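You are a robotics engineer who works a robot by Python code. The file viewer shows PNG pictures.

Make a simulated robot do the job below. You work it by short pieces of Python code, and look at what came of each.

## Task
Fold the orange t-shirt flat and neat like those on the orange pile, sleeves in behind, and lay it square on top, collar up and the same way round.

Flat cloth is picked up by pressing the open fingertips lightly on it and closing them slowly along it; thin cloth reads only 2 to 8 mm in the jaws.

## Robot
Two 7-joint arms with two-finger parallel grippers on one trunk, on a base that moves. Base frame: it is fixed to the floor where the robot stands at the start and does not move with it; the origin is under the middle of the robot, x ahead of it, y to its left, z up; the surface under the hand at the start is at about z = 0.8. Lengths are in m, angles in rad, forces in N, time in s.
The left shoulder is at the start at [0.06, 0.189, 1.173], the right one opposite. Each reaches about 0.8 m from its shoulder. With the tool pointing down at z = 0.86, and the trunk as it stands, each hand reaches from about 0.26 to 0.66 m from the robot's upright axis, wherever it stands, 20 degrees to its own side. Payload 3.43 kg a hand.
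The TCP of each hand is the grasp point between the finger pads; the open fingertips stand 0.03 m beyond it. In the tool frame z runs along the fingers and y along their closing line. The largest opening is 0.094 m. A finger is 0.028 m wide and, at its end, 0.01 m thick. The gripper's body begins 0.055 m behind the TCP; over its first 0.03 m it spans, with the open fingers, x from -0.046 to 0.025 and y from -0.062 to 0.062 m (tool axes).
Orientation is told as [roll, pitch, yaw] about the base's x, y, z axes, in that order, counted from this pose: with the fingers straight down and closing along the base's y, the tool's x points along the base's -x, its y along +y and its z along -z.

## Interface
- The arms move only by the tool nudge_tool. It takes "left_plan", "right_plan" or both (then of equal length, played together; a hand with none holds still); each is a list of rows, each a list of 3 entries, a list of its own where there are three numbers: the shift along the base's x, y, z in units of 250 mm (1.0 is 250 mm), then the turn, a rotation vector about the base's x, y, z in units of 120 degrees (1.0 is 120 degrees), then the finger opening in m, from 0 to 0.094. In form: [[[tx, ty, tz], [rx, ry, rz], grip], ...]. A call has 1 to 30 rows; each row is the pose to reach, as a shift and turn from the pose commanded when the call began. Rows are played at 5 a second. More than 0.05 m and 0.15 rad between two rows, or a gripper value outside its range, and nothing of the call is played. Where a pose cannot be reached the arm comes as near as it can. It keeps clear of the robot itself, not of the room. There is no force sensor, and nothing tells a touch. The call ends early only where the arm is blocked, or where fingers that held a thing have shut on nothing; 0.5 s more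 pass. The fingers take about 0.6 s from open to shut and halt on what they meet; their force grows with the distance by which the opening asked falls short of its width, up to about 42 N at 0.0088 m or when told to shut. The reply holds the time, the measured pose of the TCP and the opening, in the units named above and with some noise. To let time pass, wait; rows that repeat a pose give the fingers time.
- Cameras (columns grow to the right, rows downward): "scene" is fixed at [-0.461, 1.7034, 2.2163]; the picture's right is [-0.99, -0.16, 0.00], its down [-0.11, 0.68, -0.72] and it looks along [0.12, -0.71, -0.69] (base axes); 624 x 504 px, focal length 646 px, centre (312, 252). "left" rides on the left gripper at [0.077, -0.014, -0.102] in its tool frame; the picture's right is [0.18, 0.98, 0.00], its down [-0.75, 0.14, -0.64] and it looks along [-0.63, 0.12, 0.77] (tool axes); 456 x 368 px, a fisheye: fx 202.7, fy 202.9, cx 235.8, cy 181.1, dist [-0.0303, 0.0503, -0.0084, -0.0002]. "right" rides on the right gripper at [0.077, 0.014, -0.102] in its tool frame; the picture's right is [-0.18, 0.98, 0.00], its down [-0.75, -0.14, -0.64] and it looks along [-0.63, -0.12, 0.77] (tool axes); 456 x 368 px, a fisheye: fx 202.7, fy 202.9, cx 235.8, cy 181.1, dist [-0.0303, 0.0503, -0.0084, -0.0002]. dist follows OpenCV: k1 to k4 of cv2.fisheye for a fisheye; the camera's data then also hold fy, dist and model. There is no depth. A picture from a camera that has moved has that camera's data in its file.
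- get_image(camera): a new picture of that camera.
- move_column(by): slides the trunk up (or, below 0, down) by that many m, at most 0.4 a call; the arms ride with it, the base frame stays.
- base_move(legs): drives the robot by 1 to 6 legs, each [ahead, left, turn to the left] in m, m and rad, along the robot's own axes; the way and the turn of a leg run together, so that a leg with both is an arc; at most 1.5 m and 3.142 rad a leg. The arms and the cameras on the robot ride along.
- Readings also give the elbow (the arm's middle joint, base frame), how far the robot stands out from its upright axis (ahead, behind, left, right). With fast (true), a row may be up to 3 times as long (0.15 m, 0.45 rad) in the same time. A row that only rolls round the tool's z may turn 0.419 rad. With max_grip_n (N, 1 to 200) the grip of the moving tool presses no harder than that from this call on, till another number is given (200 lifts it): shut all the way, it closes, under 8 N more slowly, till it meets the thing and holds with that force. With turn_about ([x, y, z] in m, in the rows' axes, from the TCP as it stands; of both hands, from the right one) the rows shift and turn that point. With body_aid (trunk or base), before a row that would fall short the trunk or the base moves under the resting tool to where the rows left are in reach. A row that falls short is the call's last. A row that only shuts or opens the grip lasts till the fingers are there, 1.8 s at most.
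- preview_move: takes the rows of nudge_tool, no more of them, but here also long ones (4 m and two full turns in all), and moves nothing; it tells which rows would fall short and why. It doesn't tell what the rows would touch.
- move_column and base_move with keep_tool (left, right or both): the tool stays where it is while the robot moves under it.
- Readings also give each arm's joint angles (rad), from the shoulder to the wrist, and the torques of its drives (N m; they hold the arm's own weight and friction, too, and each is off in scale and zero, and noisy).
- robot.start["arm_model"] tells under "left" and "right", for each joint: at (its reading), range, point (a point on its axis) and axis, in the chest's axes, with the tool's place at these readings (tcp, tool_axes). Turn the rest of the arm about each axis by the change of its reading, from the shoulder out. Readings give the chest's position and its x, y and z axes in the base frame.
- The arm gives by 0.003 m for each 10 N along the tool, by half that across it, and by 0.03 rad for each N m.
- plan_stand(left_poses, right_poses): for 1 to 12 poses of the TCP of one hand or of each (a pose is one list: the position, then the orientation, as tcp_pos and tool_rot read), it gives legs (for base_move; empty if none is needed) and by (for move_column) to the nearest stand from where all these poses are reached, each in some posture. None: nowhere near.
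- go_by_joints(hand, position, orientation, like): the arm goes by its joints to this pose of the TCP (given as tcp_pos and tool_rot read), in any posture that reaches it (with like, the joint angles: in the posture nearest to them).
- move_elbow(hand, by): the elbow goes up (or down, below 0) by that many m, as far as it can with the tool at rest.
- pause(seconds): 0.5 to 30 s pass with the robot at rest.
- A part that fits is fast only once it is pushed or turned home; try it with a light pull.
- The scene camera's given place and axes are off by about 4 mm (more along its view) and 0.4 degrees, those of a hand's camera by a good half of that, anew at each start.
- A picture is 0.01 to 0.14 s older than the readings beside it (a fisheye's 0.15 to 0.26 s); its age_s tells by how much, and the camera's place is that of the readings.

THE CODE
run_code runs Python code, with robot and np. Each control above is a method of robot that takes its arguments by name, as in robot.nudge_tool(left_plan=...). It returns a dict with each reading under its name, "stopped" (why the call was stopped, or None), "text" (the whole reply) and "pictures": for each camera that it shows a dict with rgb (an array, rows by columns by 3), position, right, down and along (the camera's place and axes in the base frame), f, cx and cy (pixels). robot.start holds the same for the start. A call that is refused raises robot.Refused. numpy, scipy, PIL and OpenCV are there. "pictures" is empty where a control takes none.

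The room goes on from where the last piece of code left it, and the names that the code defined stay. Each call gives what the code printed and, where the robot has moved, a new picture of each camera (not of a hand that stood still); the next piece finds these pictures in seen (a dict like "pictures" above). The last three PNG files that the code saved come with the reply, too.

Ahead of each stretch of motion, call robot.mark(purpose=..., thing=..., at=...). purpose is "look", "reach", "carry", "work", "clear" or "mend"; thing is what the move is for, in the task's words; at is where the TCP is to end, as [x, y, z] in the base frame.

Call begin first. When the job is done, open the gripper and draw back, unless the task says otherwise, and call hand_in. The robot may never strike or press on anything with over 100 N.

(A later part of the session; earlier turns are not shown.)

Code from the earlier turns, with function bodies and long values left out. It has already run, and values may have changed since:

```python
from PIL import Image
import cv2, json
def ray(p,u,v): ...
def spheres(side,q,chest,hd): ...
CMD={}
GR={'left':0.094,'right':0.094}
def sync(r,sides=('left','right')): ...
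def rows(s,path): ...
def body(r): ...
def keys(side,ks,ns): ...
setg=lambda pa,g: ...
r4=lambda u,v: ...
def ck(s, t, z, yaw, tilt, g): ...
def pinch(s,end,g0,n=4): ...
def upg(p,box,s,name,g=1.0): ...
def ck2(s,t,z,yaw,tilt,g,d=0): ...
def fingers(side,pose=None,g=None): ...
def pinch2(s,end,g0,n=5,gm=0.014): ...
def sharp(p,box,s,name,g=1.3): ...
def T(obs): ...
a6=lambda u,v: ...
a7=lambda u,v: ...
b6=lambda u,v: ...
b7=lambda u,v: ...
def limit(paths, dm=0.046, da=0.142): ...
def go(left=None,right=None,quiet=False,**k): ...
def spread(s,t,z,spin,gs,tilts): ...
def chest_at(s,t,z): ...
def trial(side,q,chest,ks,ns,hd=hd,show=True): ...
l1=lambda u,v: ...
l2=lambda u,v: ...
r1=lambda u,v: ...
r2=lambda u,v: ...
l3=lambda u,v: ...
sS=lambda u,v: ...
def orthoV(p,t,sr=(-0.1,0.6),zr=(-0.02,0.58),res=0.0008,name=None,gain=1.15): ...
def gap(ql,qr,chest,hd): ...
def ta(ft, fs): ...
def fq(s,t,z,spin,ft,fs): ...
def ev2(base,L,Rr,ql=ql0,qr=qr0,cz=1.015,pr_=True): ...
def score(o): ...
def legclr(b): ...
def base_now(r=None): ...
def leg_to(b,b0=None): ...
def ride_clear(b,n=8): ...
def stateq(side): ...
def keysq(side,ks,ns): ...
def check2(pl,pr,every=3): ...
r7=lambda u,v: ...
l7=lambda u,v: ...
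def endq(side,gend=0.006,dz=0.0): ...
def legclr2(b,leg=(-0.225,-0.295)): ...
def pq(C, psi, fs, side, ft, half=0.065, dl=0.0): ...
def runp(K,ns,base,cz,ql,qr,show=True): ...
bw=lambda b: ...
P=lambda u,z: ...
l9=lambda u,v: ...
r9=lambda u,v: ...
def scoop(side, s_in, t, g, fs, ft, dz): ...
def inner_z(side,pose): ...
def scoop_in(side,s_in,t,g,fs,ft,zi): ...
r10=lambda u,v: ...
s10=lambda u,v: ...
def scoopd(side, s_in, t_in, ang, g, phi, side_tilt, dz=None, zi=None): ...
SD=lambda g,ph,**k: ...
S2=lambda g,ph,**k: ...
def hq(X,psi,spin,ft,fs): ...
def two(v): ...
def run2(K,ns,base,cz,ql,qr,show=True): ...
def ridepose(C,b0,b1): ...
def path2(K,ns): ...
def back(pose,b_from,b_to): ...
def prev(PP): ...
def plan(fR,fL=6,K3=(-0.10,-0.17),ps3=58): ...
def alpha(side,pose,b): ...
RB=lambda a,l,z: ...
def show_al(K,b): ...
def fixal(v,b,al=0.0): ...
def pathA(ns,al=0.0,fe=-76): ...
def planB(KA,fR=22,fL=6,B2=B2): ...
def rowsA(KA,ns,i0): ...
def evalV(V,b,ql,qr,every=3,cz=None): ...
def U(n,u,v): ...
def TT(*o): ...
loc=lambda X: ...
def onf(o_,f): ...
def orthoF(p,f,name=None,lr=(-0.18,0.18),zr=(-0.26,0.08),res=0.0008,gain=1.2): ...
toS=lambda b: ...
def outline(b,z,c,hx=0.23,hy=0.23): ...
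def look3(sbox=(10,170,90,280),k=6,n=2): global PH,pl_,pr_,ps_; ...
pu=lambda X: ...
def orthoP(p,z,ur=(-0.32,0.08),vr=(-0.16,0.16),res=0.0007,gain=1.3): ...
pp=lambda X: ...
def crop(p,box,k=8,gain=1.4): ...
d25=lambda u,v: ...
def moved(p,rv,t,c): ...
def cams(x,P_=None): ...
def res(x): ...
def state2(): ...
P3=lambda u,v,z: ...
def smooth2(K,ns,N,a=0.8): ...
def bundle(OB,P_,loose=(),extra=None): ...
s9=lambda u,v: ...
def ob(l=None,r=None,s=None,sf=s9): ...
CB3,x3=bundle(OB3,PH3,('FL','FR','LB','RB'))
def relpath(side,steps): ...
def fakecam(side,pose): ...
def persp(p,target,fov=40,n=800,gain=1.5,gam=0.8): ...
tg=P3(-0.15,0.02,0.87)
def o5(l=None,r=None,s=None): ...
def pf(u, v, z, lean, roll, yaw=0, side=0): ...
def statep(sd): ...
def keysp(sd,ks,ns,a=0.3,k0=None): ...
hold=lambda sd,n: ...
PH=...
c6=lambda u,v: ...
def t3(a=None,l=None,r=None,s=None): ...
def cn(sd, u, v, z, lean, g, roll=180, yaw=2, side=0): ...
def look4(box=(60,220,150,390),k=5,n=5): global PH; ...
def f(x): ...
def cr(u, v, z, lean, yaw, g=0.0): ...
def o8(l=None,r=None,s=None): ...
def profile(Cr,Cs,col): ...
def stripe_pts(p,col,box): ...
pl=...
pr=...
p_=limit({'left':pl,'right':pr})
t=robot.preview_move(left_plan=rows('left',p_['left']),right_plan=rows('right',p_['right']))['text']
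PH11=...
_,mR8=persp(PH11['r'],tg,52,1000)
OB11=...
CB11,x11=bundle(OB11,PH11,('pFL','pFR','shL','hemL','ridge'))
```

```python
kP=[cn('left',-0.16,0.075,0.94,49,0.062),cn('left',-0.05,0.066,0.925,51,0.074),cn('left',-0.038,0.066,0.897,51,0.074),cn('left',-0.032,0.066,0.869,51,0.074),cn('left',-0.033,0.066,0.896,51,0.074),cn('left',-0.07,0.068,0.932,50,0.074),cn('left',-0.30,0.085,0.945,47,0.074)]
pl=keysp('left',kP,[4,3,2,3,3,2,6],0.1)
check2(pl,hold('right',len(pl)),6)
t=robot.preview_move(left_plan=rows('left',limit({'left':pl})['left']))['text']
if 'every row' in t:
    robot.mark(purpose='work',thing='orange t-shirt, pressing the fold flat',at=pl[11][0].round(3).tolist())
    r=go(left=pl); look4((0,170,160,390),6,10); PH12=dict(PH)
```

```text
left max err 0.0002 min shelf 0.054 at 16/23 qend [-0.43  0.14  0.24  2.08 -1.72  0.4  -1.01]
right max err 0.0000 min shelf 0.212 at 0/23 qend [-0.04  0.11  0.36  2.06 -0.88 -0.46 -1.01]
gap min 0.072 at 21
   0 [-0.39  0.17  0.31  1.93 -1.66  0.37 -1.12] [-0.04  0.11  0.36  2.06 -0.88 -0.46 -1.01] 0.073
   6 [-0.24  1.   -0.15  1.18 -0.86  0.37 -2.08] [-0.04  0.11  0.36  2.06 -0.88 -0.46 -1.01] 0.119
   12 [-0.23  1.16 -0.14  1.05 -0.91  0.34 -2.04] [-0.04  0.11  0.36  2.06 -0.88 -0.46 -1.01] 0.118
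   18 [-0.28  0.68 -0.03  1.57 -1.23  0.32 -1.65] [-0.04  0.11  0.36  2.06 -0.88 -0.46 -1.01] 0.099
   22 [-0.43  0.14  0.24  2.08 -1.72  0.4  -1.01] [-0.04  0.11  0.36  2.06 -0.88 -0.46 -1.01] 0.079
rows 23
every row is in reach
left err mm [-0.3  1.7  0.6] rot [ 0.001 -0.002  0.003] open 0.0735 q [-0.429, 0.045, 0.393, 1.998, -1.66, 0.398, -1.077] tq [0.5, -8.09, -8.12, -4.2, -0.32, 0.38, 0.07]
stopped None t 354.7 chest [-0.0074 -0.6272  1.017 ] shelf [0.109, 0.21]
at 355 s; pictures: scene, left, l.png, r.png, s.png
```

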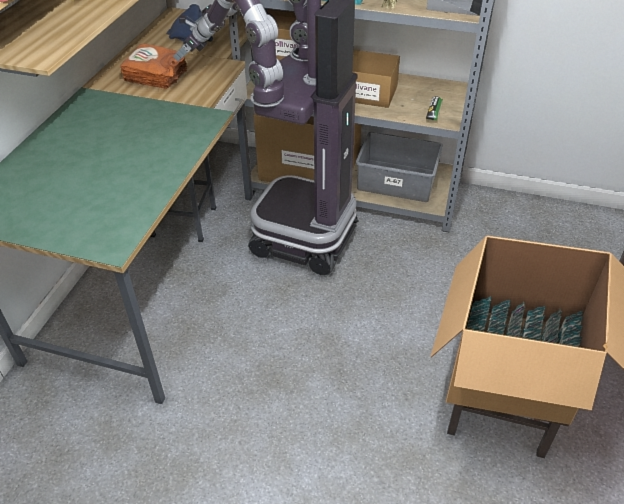

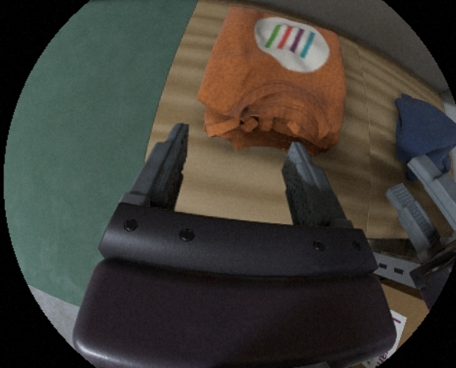

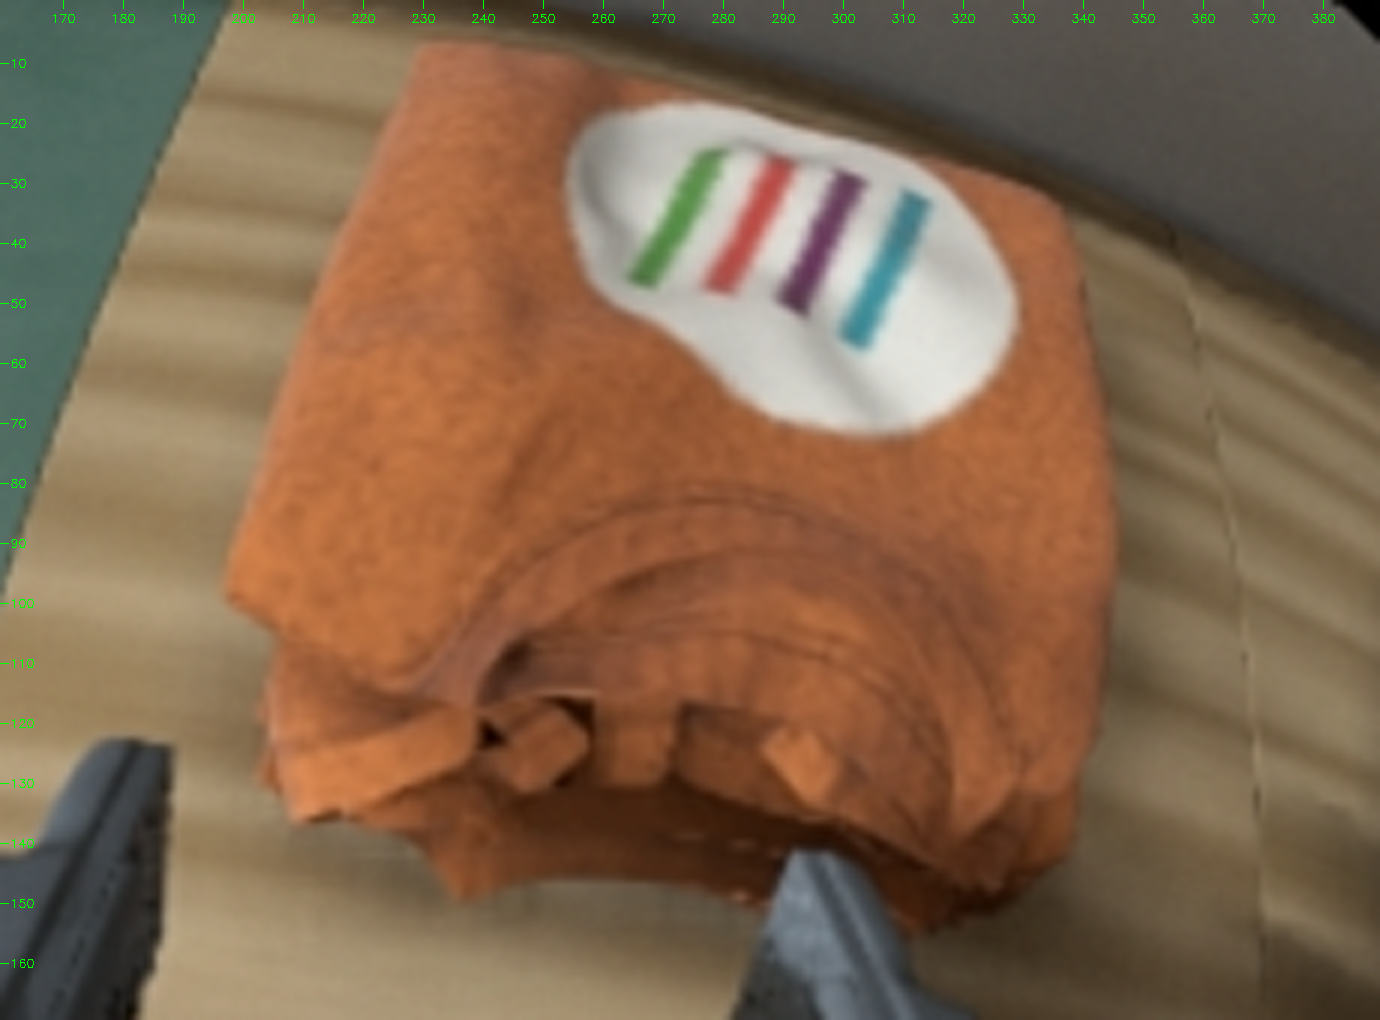

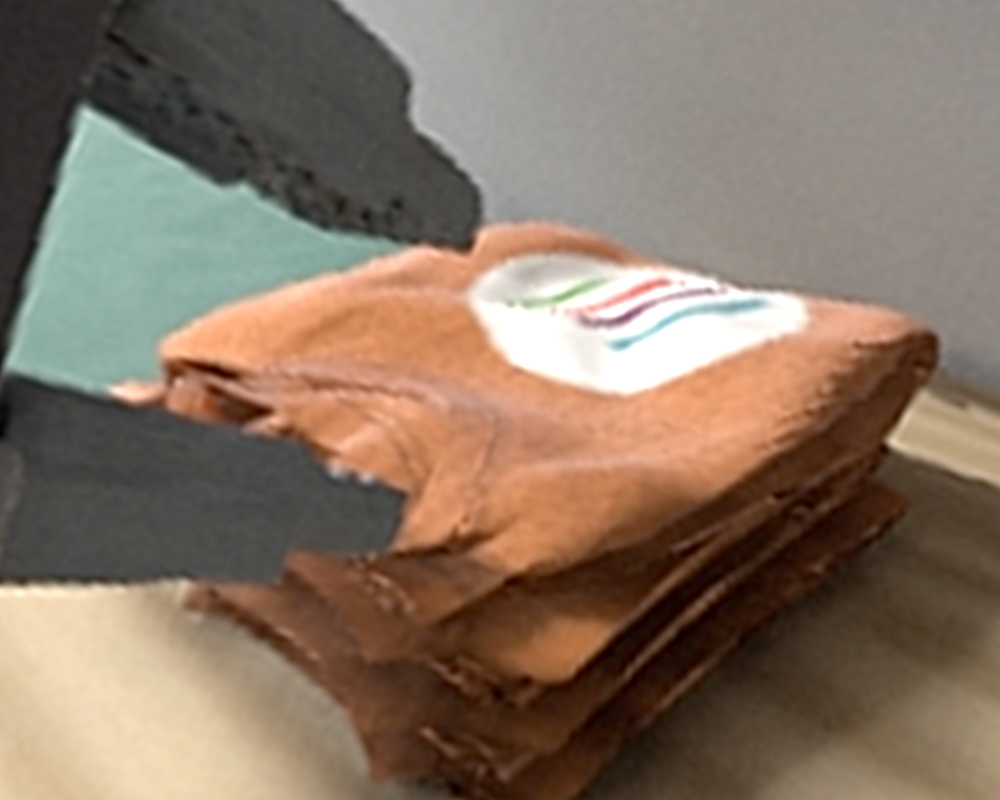

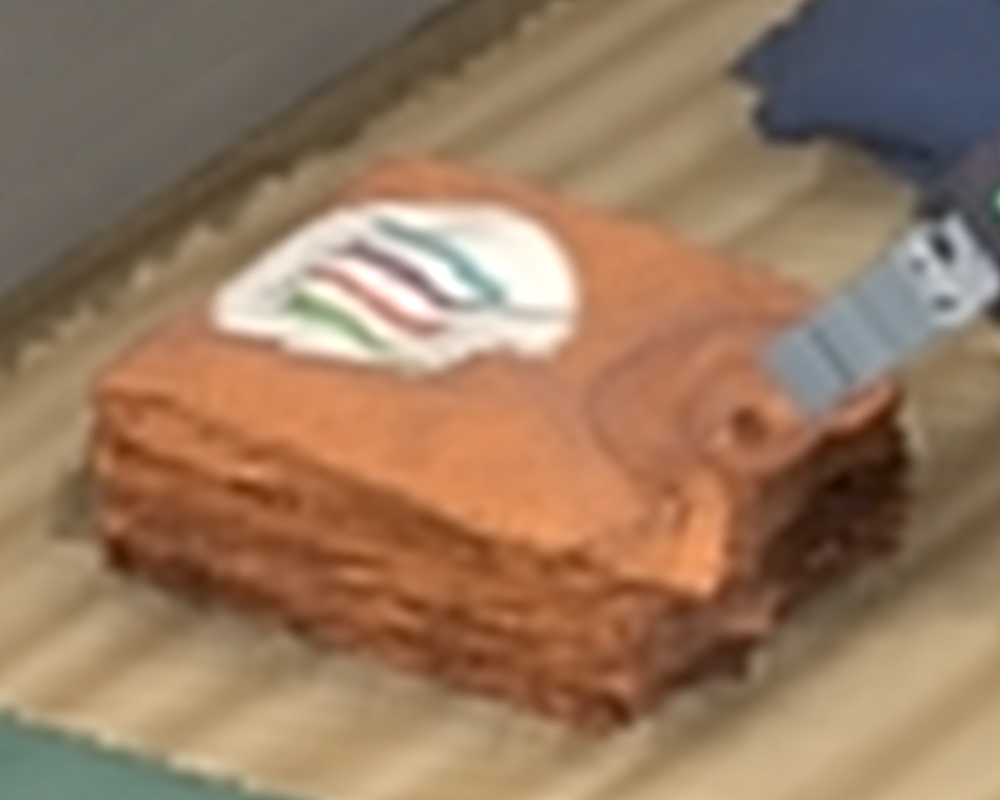

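```python
_,mR8=persp(PH12['r'],tg,52,1000); _,mS8=persp(PH12['s'],P3(-0.12,0.02,0.86),6.5,1000)
OB12=dict(greenN=o8((641,287),(520,305),(385,352)),redN=o8((717,293),(578,315),(440,328)),purN=o8((793,315),(585,322),(468,305)),tealN=o8((853,348),(612,346),(505,298)),
 purF=o8((852,174),(722,291),(345,246)),tealF=o8((918,194),(762,302),(378,222)),shL=o8((228,597),(162,352),(575,552)),hemL=o8((297,820),(110,390),(712,595)),hemR=o8((1000,886),(430,622)),
 pFL=o8((420,46),(492,226),(98,385)),pFR=o8((1060,203),(936,340),(390,160)),ridge=o8((640,322),(465,300),(490,355)))
CB12,x12=bundle(OB12,PH12,('pFL','pFR','shL','hemL','ridge'))
a=statep('left'); b=statep('right')
pl=keysp('left',[(-0.335,0.10,1.02,45,a[4],a[5],0,0.08)],[5],0.5); pr=keysp('right',[(-0.33,-0.115,1.02,52,b[4],b[5],0,0.08)],[5],0.5)
check2(pl,pr,4)
t=robot.preview_move(left_plan=rows('left',pl),right_plan=rows('right',pr))['text']
if 'every row' in t:
    robot.mark(purpose='clear',thing='orange t-shirt',at=((pl[-1][0]+pr[-1][0])/2).round(3).tolist())
    r=go(left=pl,right=pr); look4((0,190,160,390),5,8)
    Image.fromarray(cv2.resize(PH['s']['rgb'],None,fx=2,fy=2,interpolation=cv2.INTER_CUBIC)).save('r.png')
```

```text
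cost 15.0 86 [-0.1   1.16 -0.37] [-0.0014 -0.0002 -0.0027] [ 0.01 -1.01  0.07] [ 0.001  -0.0002  0.0032] [ 0.0045  0.0023 -0.0011]
   greenN [-0.0983  0.06    0.8845]
   redN [-0.0966  0.0377  0.8859]
   purN [-0.1033  0.0226  0.891 ]
   tealN [-0.1068  0.0059  0.8886]
   purF [-0.0413  0.0073  0.8924]
   tealF [-0.0424 -0.0116  0.8941]
   shL [-0.2119  0.1339  0.8768]
   hemL [-0.2512  0.112   0.8697]
   hemR [-0.2331 -0.0467  0.8682]
   pFL [-0.0311  0.1326  0.8888]
   pFR [-0.0105 -0.0651  0.8879]
   ridge [-0.13    0.0598  0.8966]
left max err 0.0000 min shelf 0.101 at 2/5 qend [-0.45 -0.05  0.1   2.22 -1.17  0.43 -1.58]
right max err 0.0001 min shelf 0.210 at 1/5 qend [ 0.06 -0.01  0.08  2.28 -1.45 -0.41 -0.48]
gap min 0.085 at 0
   0 [-0.43  0.04  0.35  2.03 -1.6   0.39 -1.14] [-0.02  0.09  0.33  2.09 -0.94 -0.45 -0.95] 0.085
   4 [-0.45 -0.05  0.1   2.22 -1.17  0.43 -1.58] [ 0.06 -0.01  0.08  2.28 -1.45 -0.41 -0.48] 0.118
   4 [-0.45 -0.05  0.1   2.22 -1.17  0.43 -1.58] [ 0.06 -0.01  0.08  2.28 -1.45 -0.41 -0.48] 0.118
rows 5
every row is in reach
left err mm [ 17.   -7.4 -22.8] rot [-0.003 -0.006  0.005] open 0.0795 q [-0.443, -0.014, 0.188, 2.164, -1.354, 0.401, -1.384] tq [0.58, -6.85, -7.17, -4.73, -0.28, 0.14, 0.01]
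right err mm [ 29.3  15.9 -36. ] rot [0.08  0.004 0.15 ] open 0.0803 q [0.077, 0.14, 0.164, 2.161, -1.419, -0.586, -0.597] tq [-0.07, -10.71, -8.36, -3.91, 0.33, -0.41, 0.14]
stopped stopped in row 5 (right hand): the arm was blocked; the commanded pose is now the measured one t 356.0 chest [-0.006  -0.6284  1.017 ] shelf [0.101, 0.213]
time: 356.0
left_tcp_pos: [0.4591, -0.6445, 1.0184]
left_tool_rot: [0.003, 0.792, 3.044]
left_opening: 0.0795
left_joint angles: [-0.443, -0.014, 0.188, 2.164, -1.354, 0.401, -1.384]
left_joint torques: [0.58, -6.85, -7.17, -4.73, -0.28, 0.14, 0.01]
left_elbow: [0.139, -0.4929, 1.326]
right_tcp_pos: [0.4446, -0.8428, 1.0025]
right_tool_rot: [-0.929, -0.077, 1.966]
right_opening: 0.0803
right_joint angles: [0.077, 0.14, 0.164, 2.161, -1.419, -0.586, -0.597]
right_joint torques: [-0.07, -10.71, -8.36, -3.91, 0.33, -0.41, 0.14]
right_elbow: [0.107, -0.855, 1.3159]
left joints allow a turn about the tool's z of: [1.571, -4.538]
right joints allow a turn about the tool's z of: [3.665, -2.618]
trunk travel left (down, up): [-0.589, 0.401]
robot x, y, heading: [-0.0107, -0.6255, -0.226]
stands out: [0.54, 0.25, 0.28, 0.27]
chest position: [-0.006, -0.6284, 1.017]
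chest axes: [[0.9751, -0.2219, -0.0026], [0.2219, 0.9751, 0.0009], [0.0023, -0.0015, 1.0]]
stopped in row 5 (right hand): the arm was blocked; the commanded pose is now the measured one
at 356 s; pictures: scene, right, left, l.png, s.png, r.png
```

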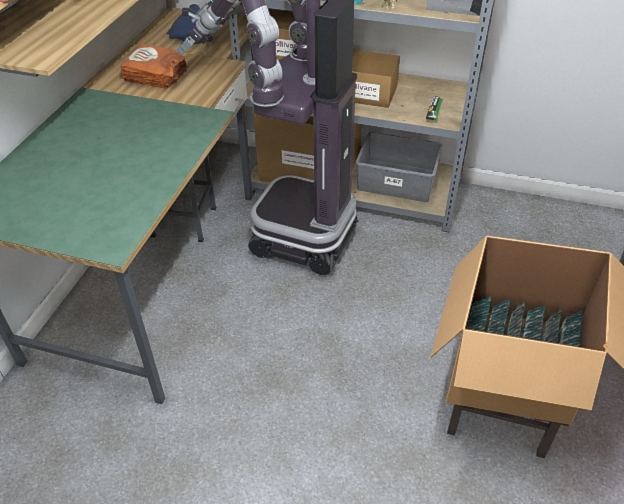

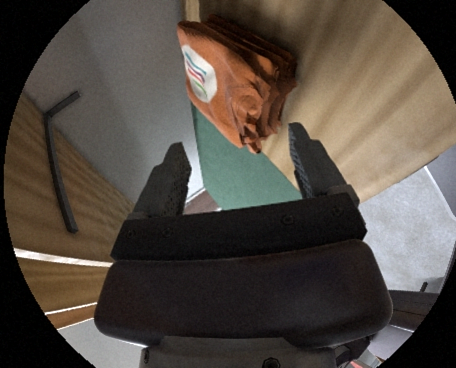

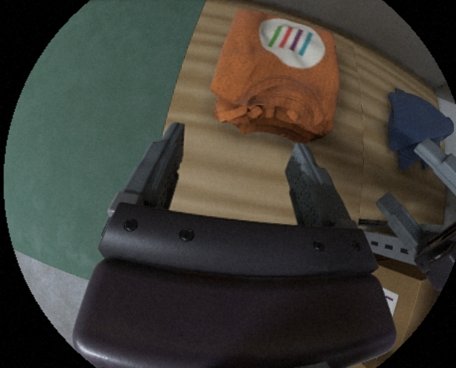

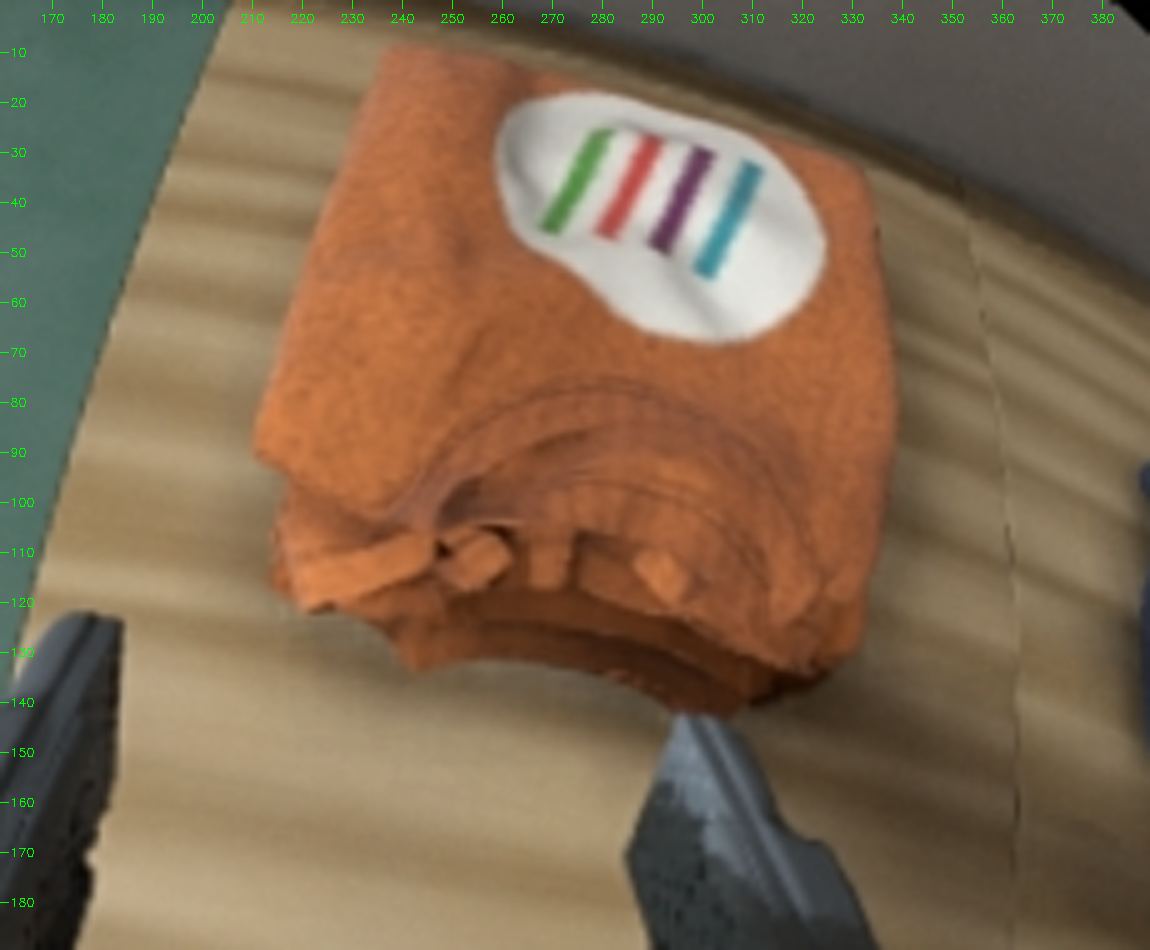

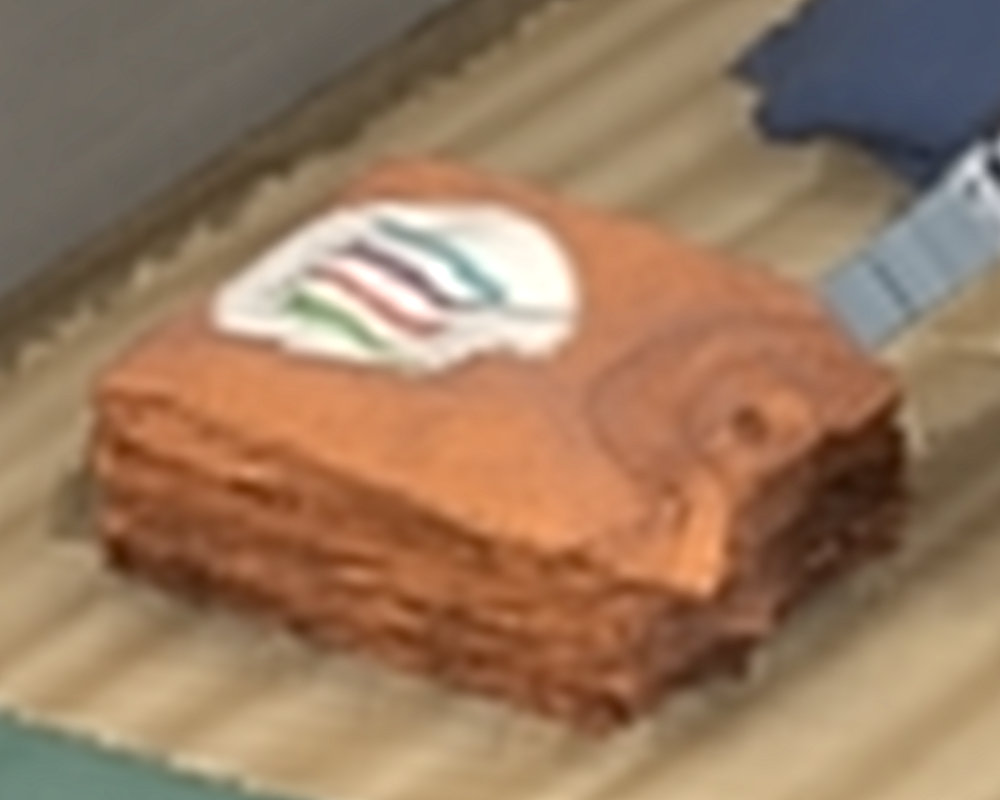

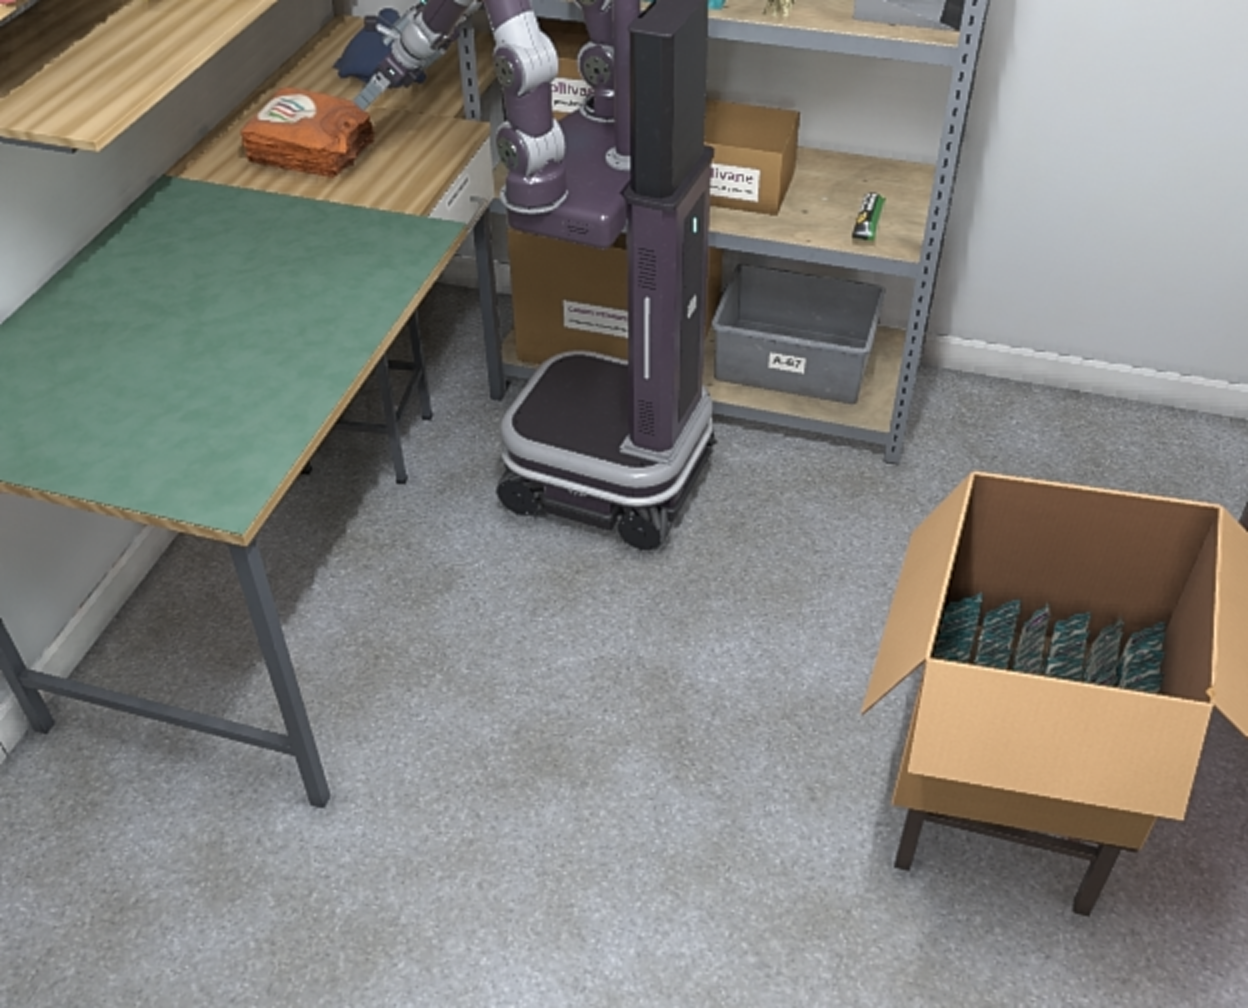

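```python
last=r; sync(r)
c,hh=body(r); sp=spheres('right',np.array(r['right_joint angles']),c,hh)
print('right camera',np.round(PH['r']['position'],3)); print(sp[-8:].round(3))
# rack upright: a vertical line seen by the scene and the left camera
def vline(p,uvs):
    out=[]
    for u,v in uvs:
        o,d=ray(p,u,v); n=np.array([-d[1],d[0]])/np.hypot(d[0],d[1]); out.append((n,n@o[:2]))
    return out
L=vline(PH['s'],[(233,15),(235.5,50)])+vline(PH['l'],[(375,243),(400,250)])
A=np.array([a for a,b in L]); b=np.array([b for a,b in L]); post=np.linalg.lstsq(A,b,rcond=None)[0]; print('post',post.round(3),(A@post-b).round(3))
print('distance of hand spheres to post axis',(np.linalg.norm(sp[:,:2]-post,axis=1)-sp[:,3]).round(3)[-14:])
Image.fromarray(crop(PH['l'],(130,340,320,456),5,1.6)).save('l.png')
Image.fromarray(crop(PH['s'],(0,90,160,330),7,1.2)).save('s.png')
d=np.abs(cv2.GaussianBlur(PH['s']['rgb'].astype(np.float32),(0,0),1.2)-cv2.GaussianBlur(PH12['s']['rgb'].astype(np.float32),(0,0),1.2)).max(2)
Image.fromarray(cv2.resize(np.clip(d*6,0,255).astype(np.uint8),None,fx=2,fy=2)).save('r.png')
```

```text
right camera [ 0.389 -0.954  1.05 ]
[[ 0.346 -0.89   1.085  0.047]
 [ 0.371 -0.878  1.064  0.047]
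 [ 0.398 -0.857  1.084  0.038]
 [ 0.406 -0.854  1.078  0.038]
 [ 0.358 -0.869  1.028  0.038]
 [ 0.365 -0.866  1.022  0.038]
 [ 0.365 -0.925  1.079  0.024]
 [ 0.395 -0.955  1.064  0.024]]
post [ 0.351 -0.971] [ 0.002 -0.002 -0.001  0.001]
distance of hand spheres to post axis [0.09  0.071 0.053 0.035 0.033 0.029 0.035 0.049 0.085 0.092 0.064 0.068
 0.024 0.022]
at 356 s; pictures: l.png, s.png, r.png
```

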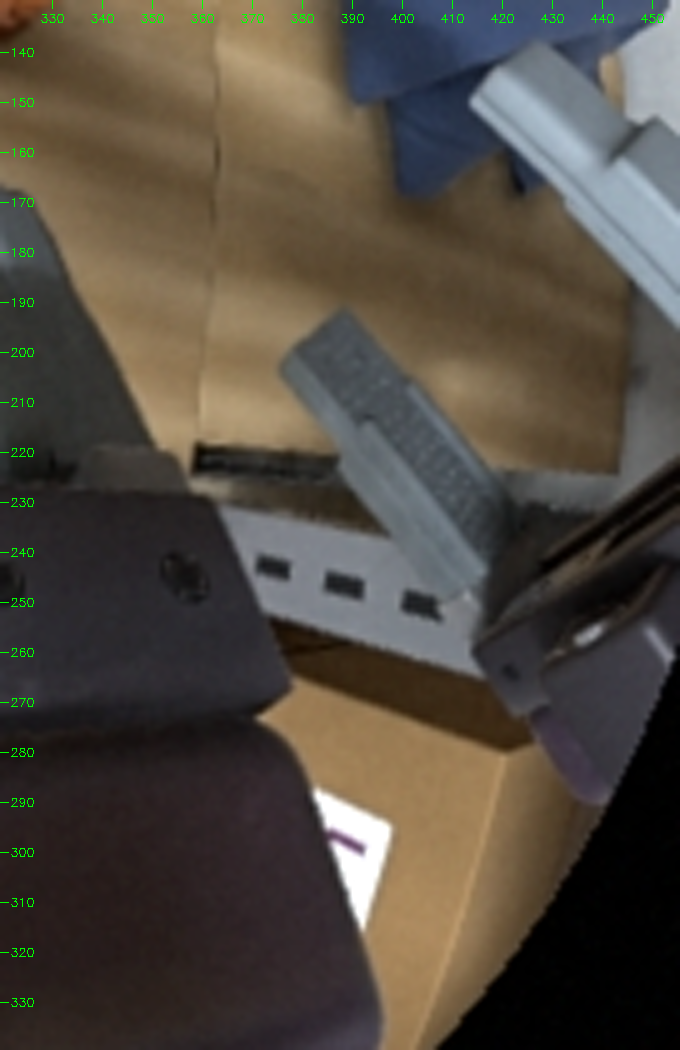

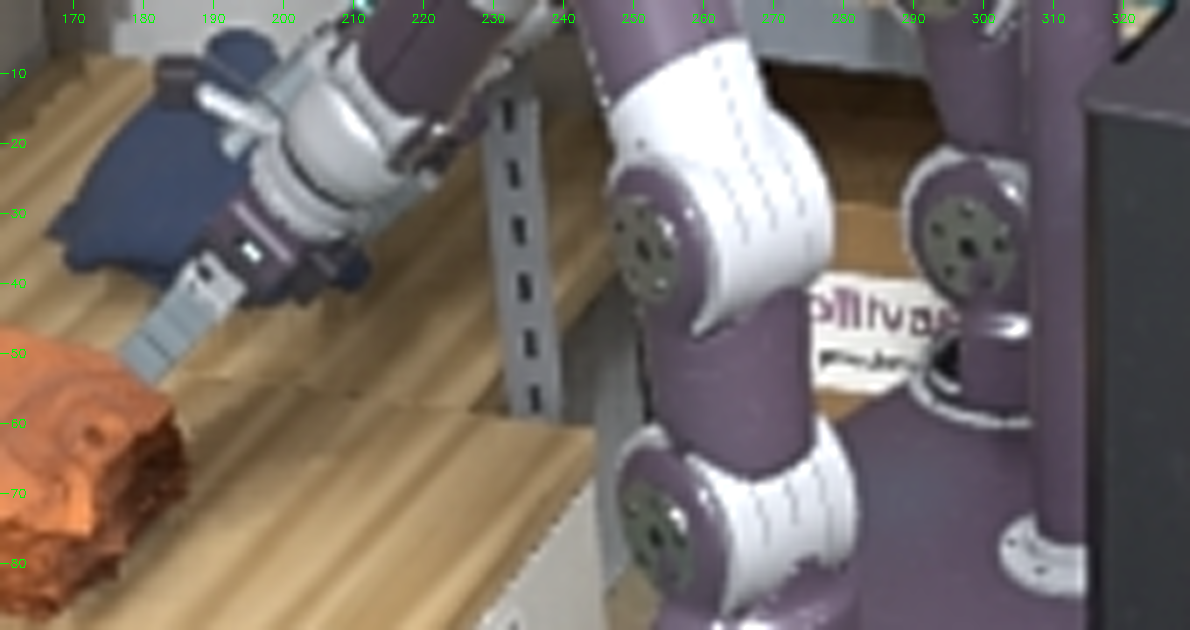

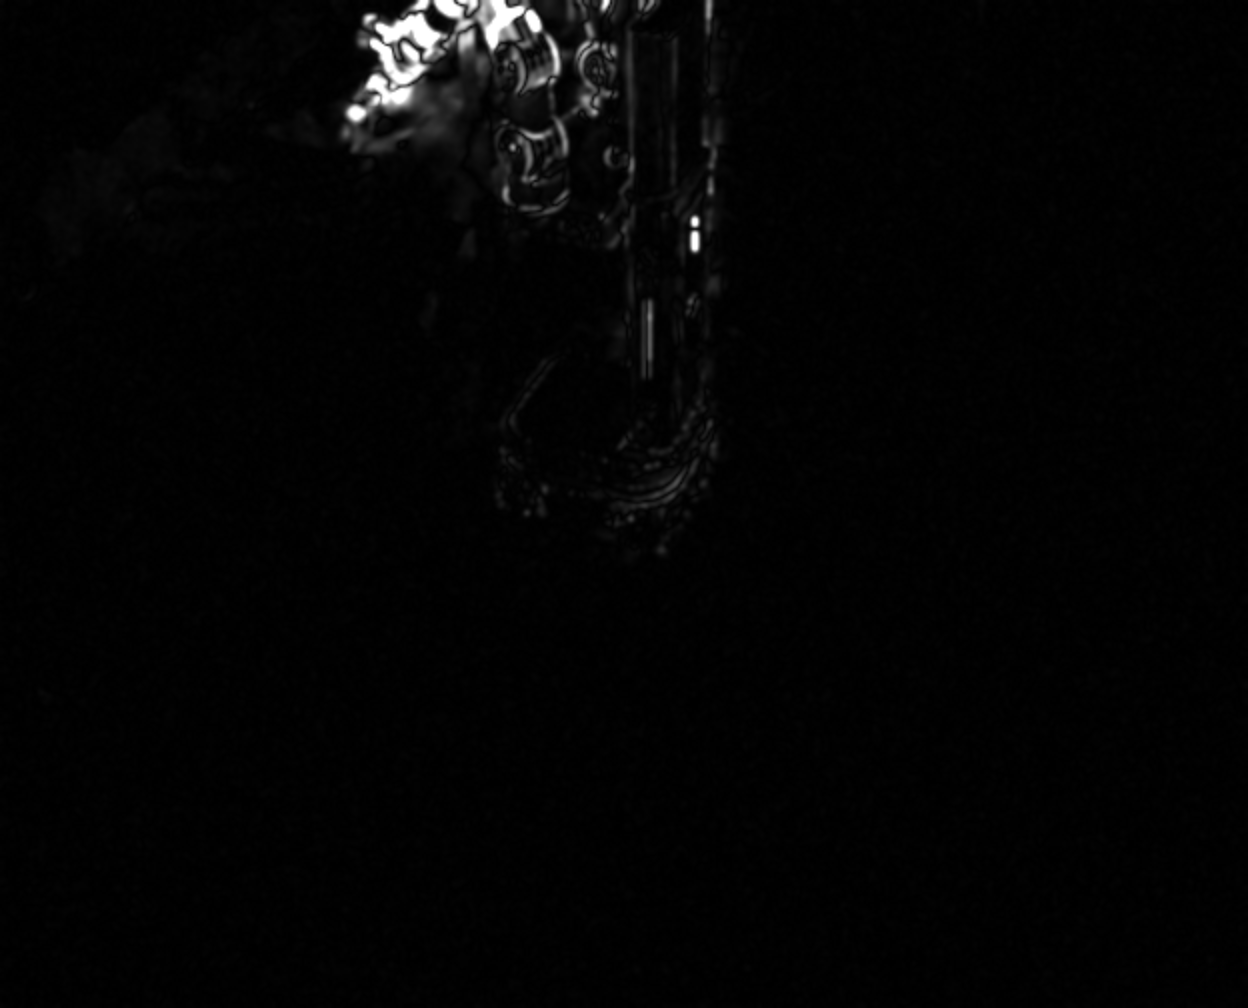

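```python
GR['right']=0.08; GR['left']=0.08
p,Q=CMD['right']; pr=[(p+np.array([0.006,0.035,0.004])*k,Q,0.08) for k in (0.3,0.75,1.0)]
check2(hold('left',3),pr,3)
robot.mark(purpose='mend',thing='right hand, away from the rack upright',at=pr[-1][0].round(3).tolist())
r=go(right=pr); look4((0,190,160,390),5,8)
c,hh=body(r); sp=spheres('right',np.array(r['right_joint angles']),c,hh); print('to post axis',(np.linalg.norm(sp[:,:2]-post,axis=1)-sp[:,3]).min().round(3))
Image.fromarray(persp(PH['r'],tg,52,1000,1.3,0.8)[0]).save('r.png')
```

```text
left max err 0.0000 min shelf 0.100 at 0/3 qend [-0.44 -0.01  0.19  2.16 -1.35  0.4  -1.39]
right max err 0.0002 min shelf 0.188 at 2/3 qend [-0.04  0.13  0.17  2.16 -1.32 -0.51 -0.61]
gap min 0.072 at 2
   0 [-0.44 -0.01  0.19  2.16 -1.35  0.4  -1.39] [ 0.04  0.14  0.17  2.16 -1.39 -0.57 -0.6 ] 0.095
   2 [-0.44 -0.01  0.19  2.16 -1.35  0.4  -1.39] [-0.04  0.13  0.17  2.16 -1.32 -0.51 -0.61] 0.072
rows 3
every row is in reach
right err mm [0.  0.6 2. ] rot [-0.011 -0.005 -0.043] open 0.0803 q [-0.063, 0.096, 0.19, 2.164, -1.246, -0.466, -0.639] tq [-0.45, -9.2, -7.93, -4.5, 0.41, -0.51, 0.05]
stopped None t 357.3 chest [-0.0063 -0.627   1.0168] shelf [0.1, 0.184]
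to post axis 0.047
at 357 s; pictures: scene, right, l.png, s.png, r.png
```

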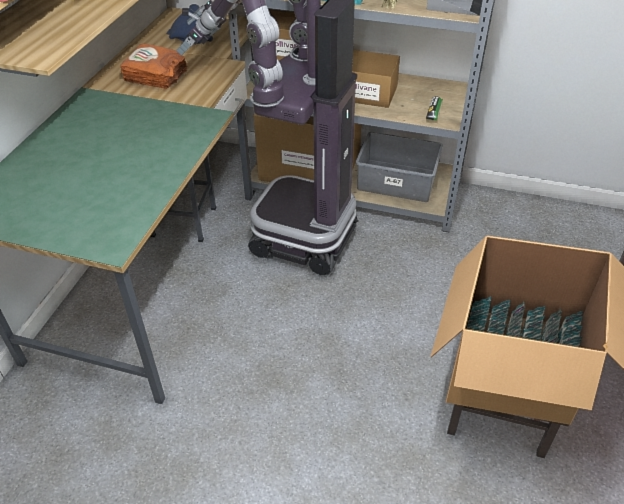

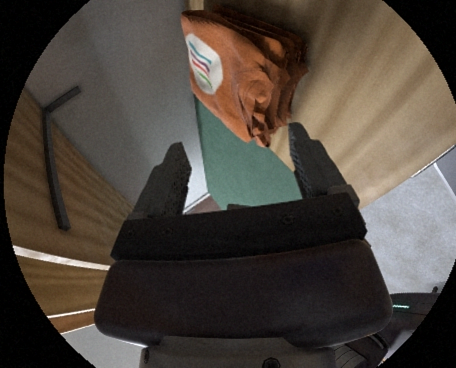

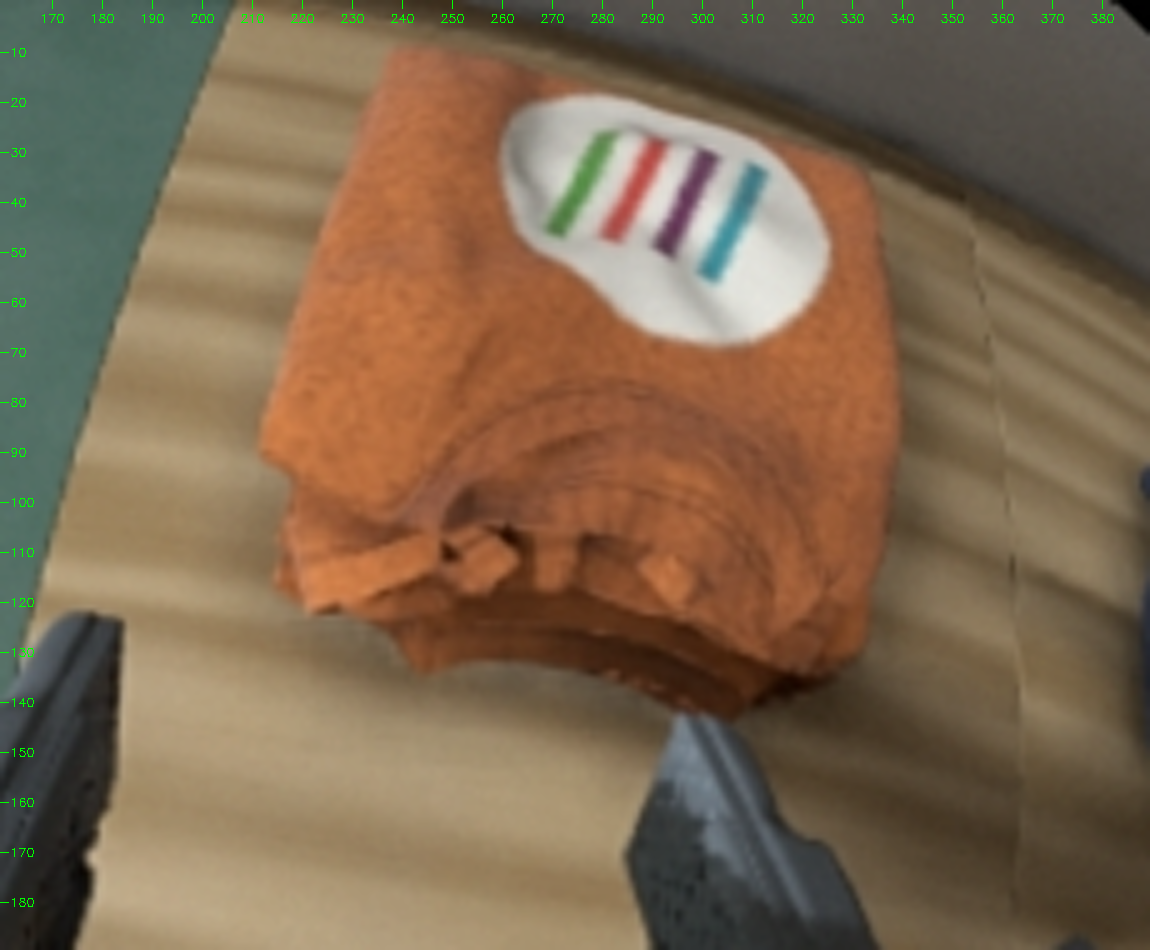

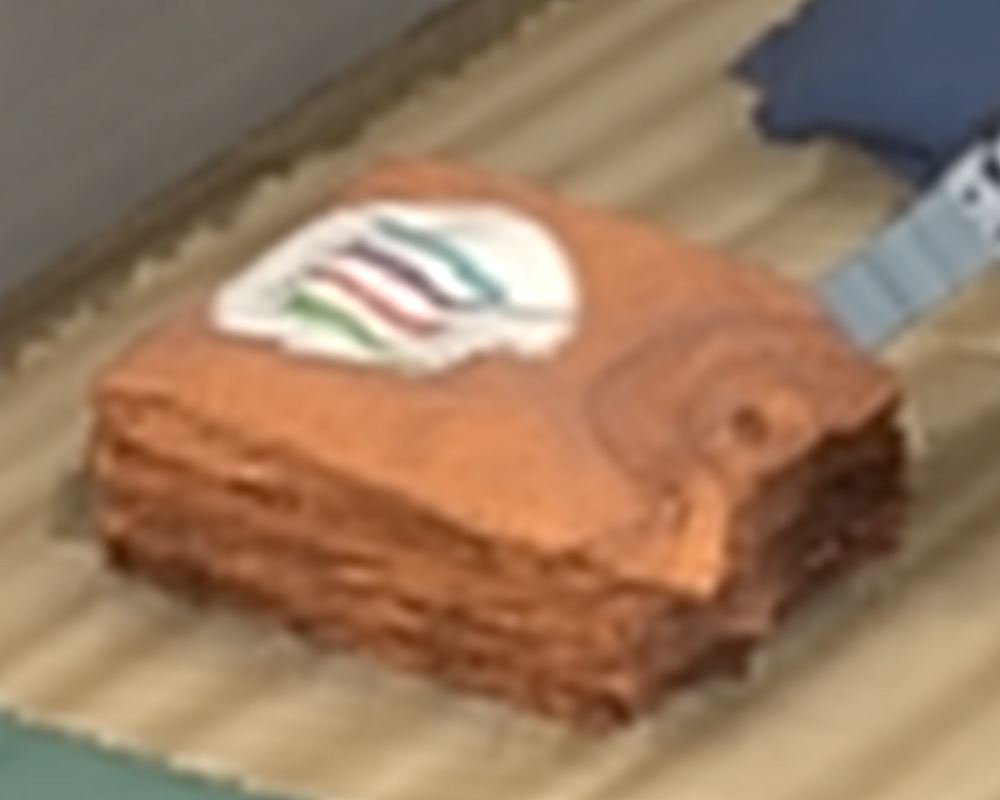

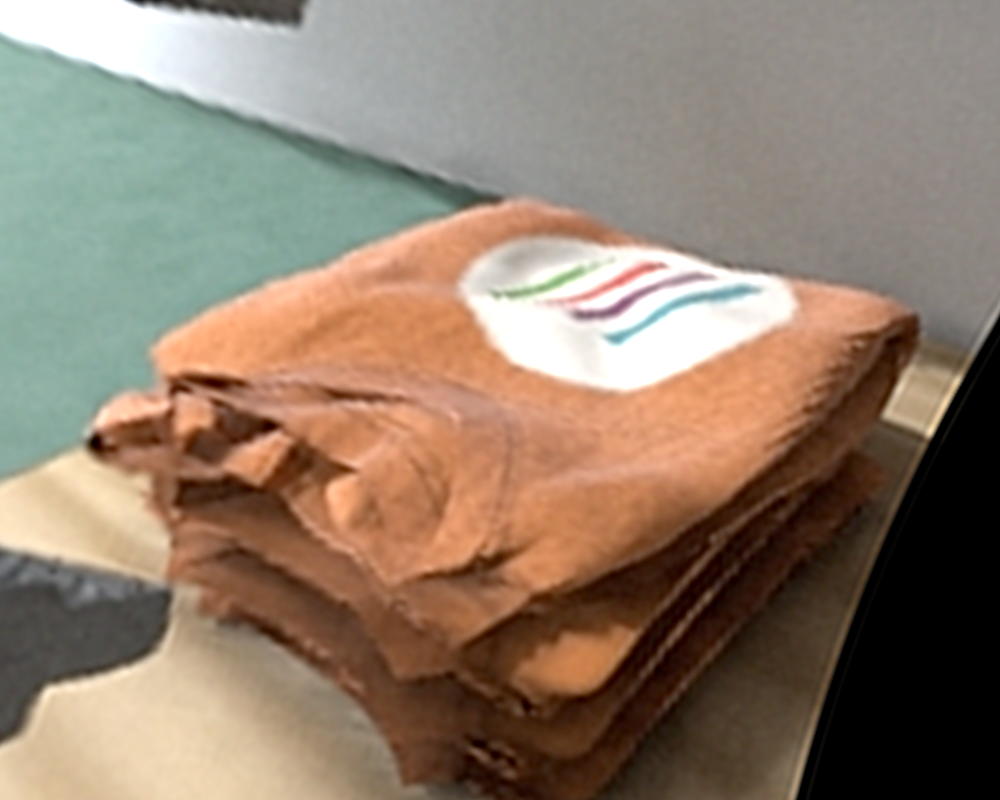

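Request:
hand_in()

```text
Handed in.
```

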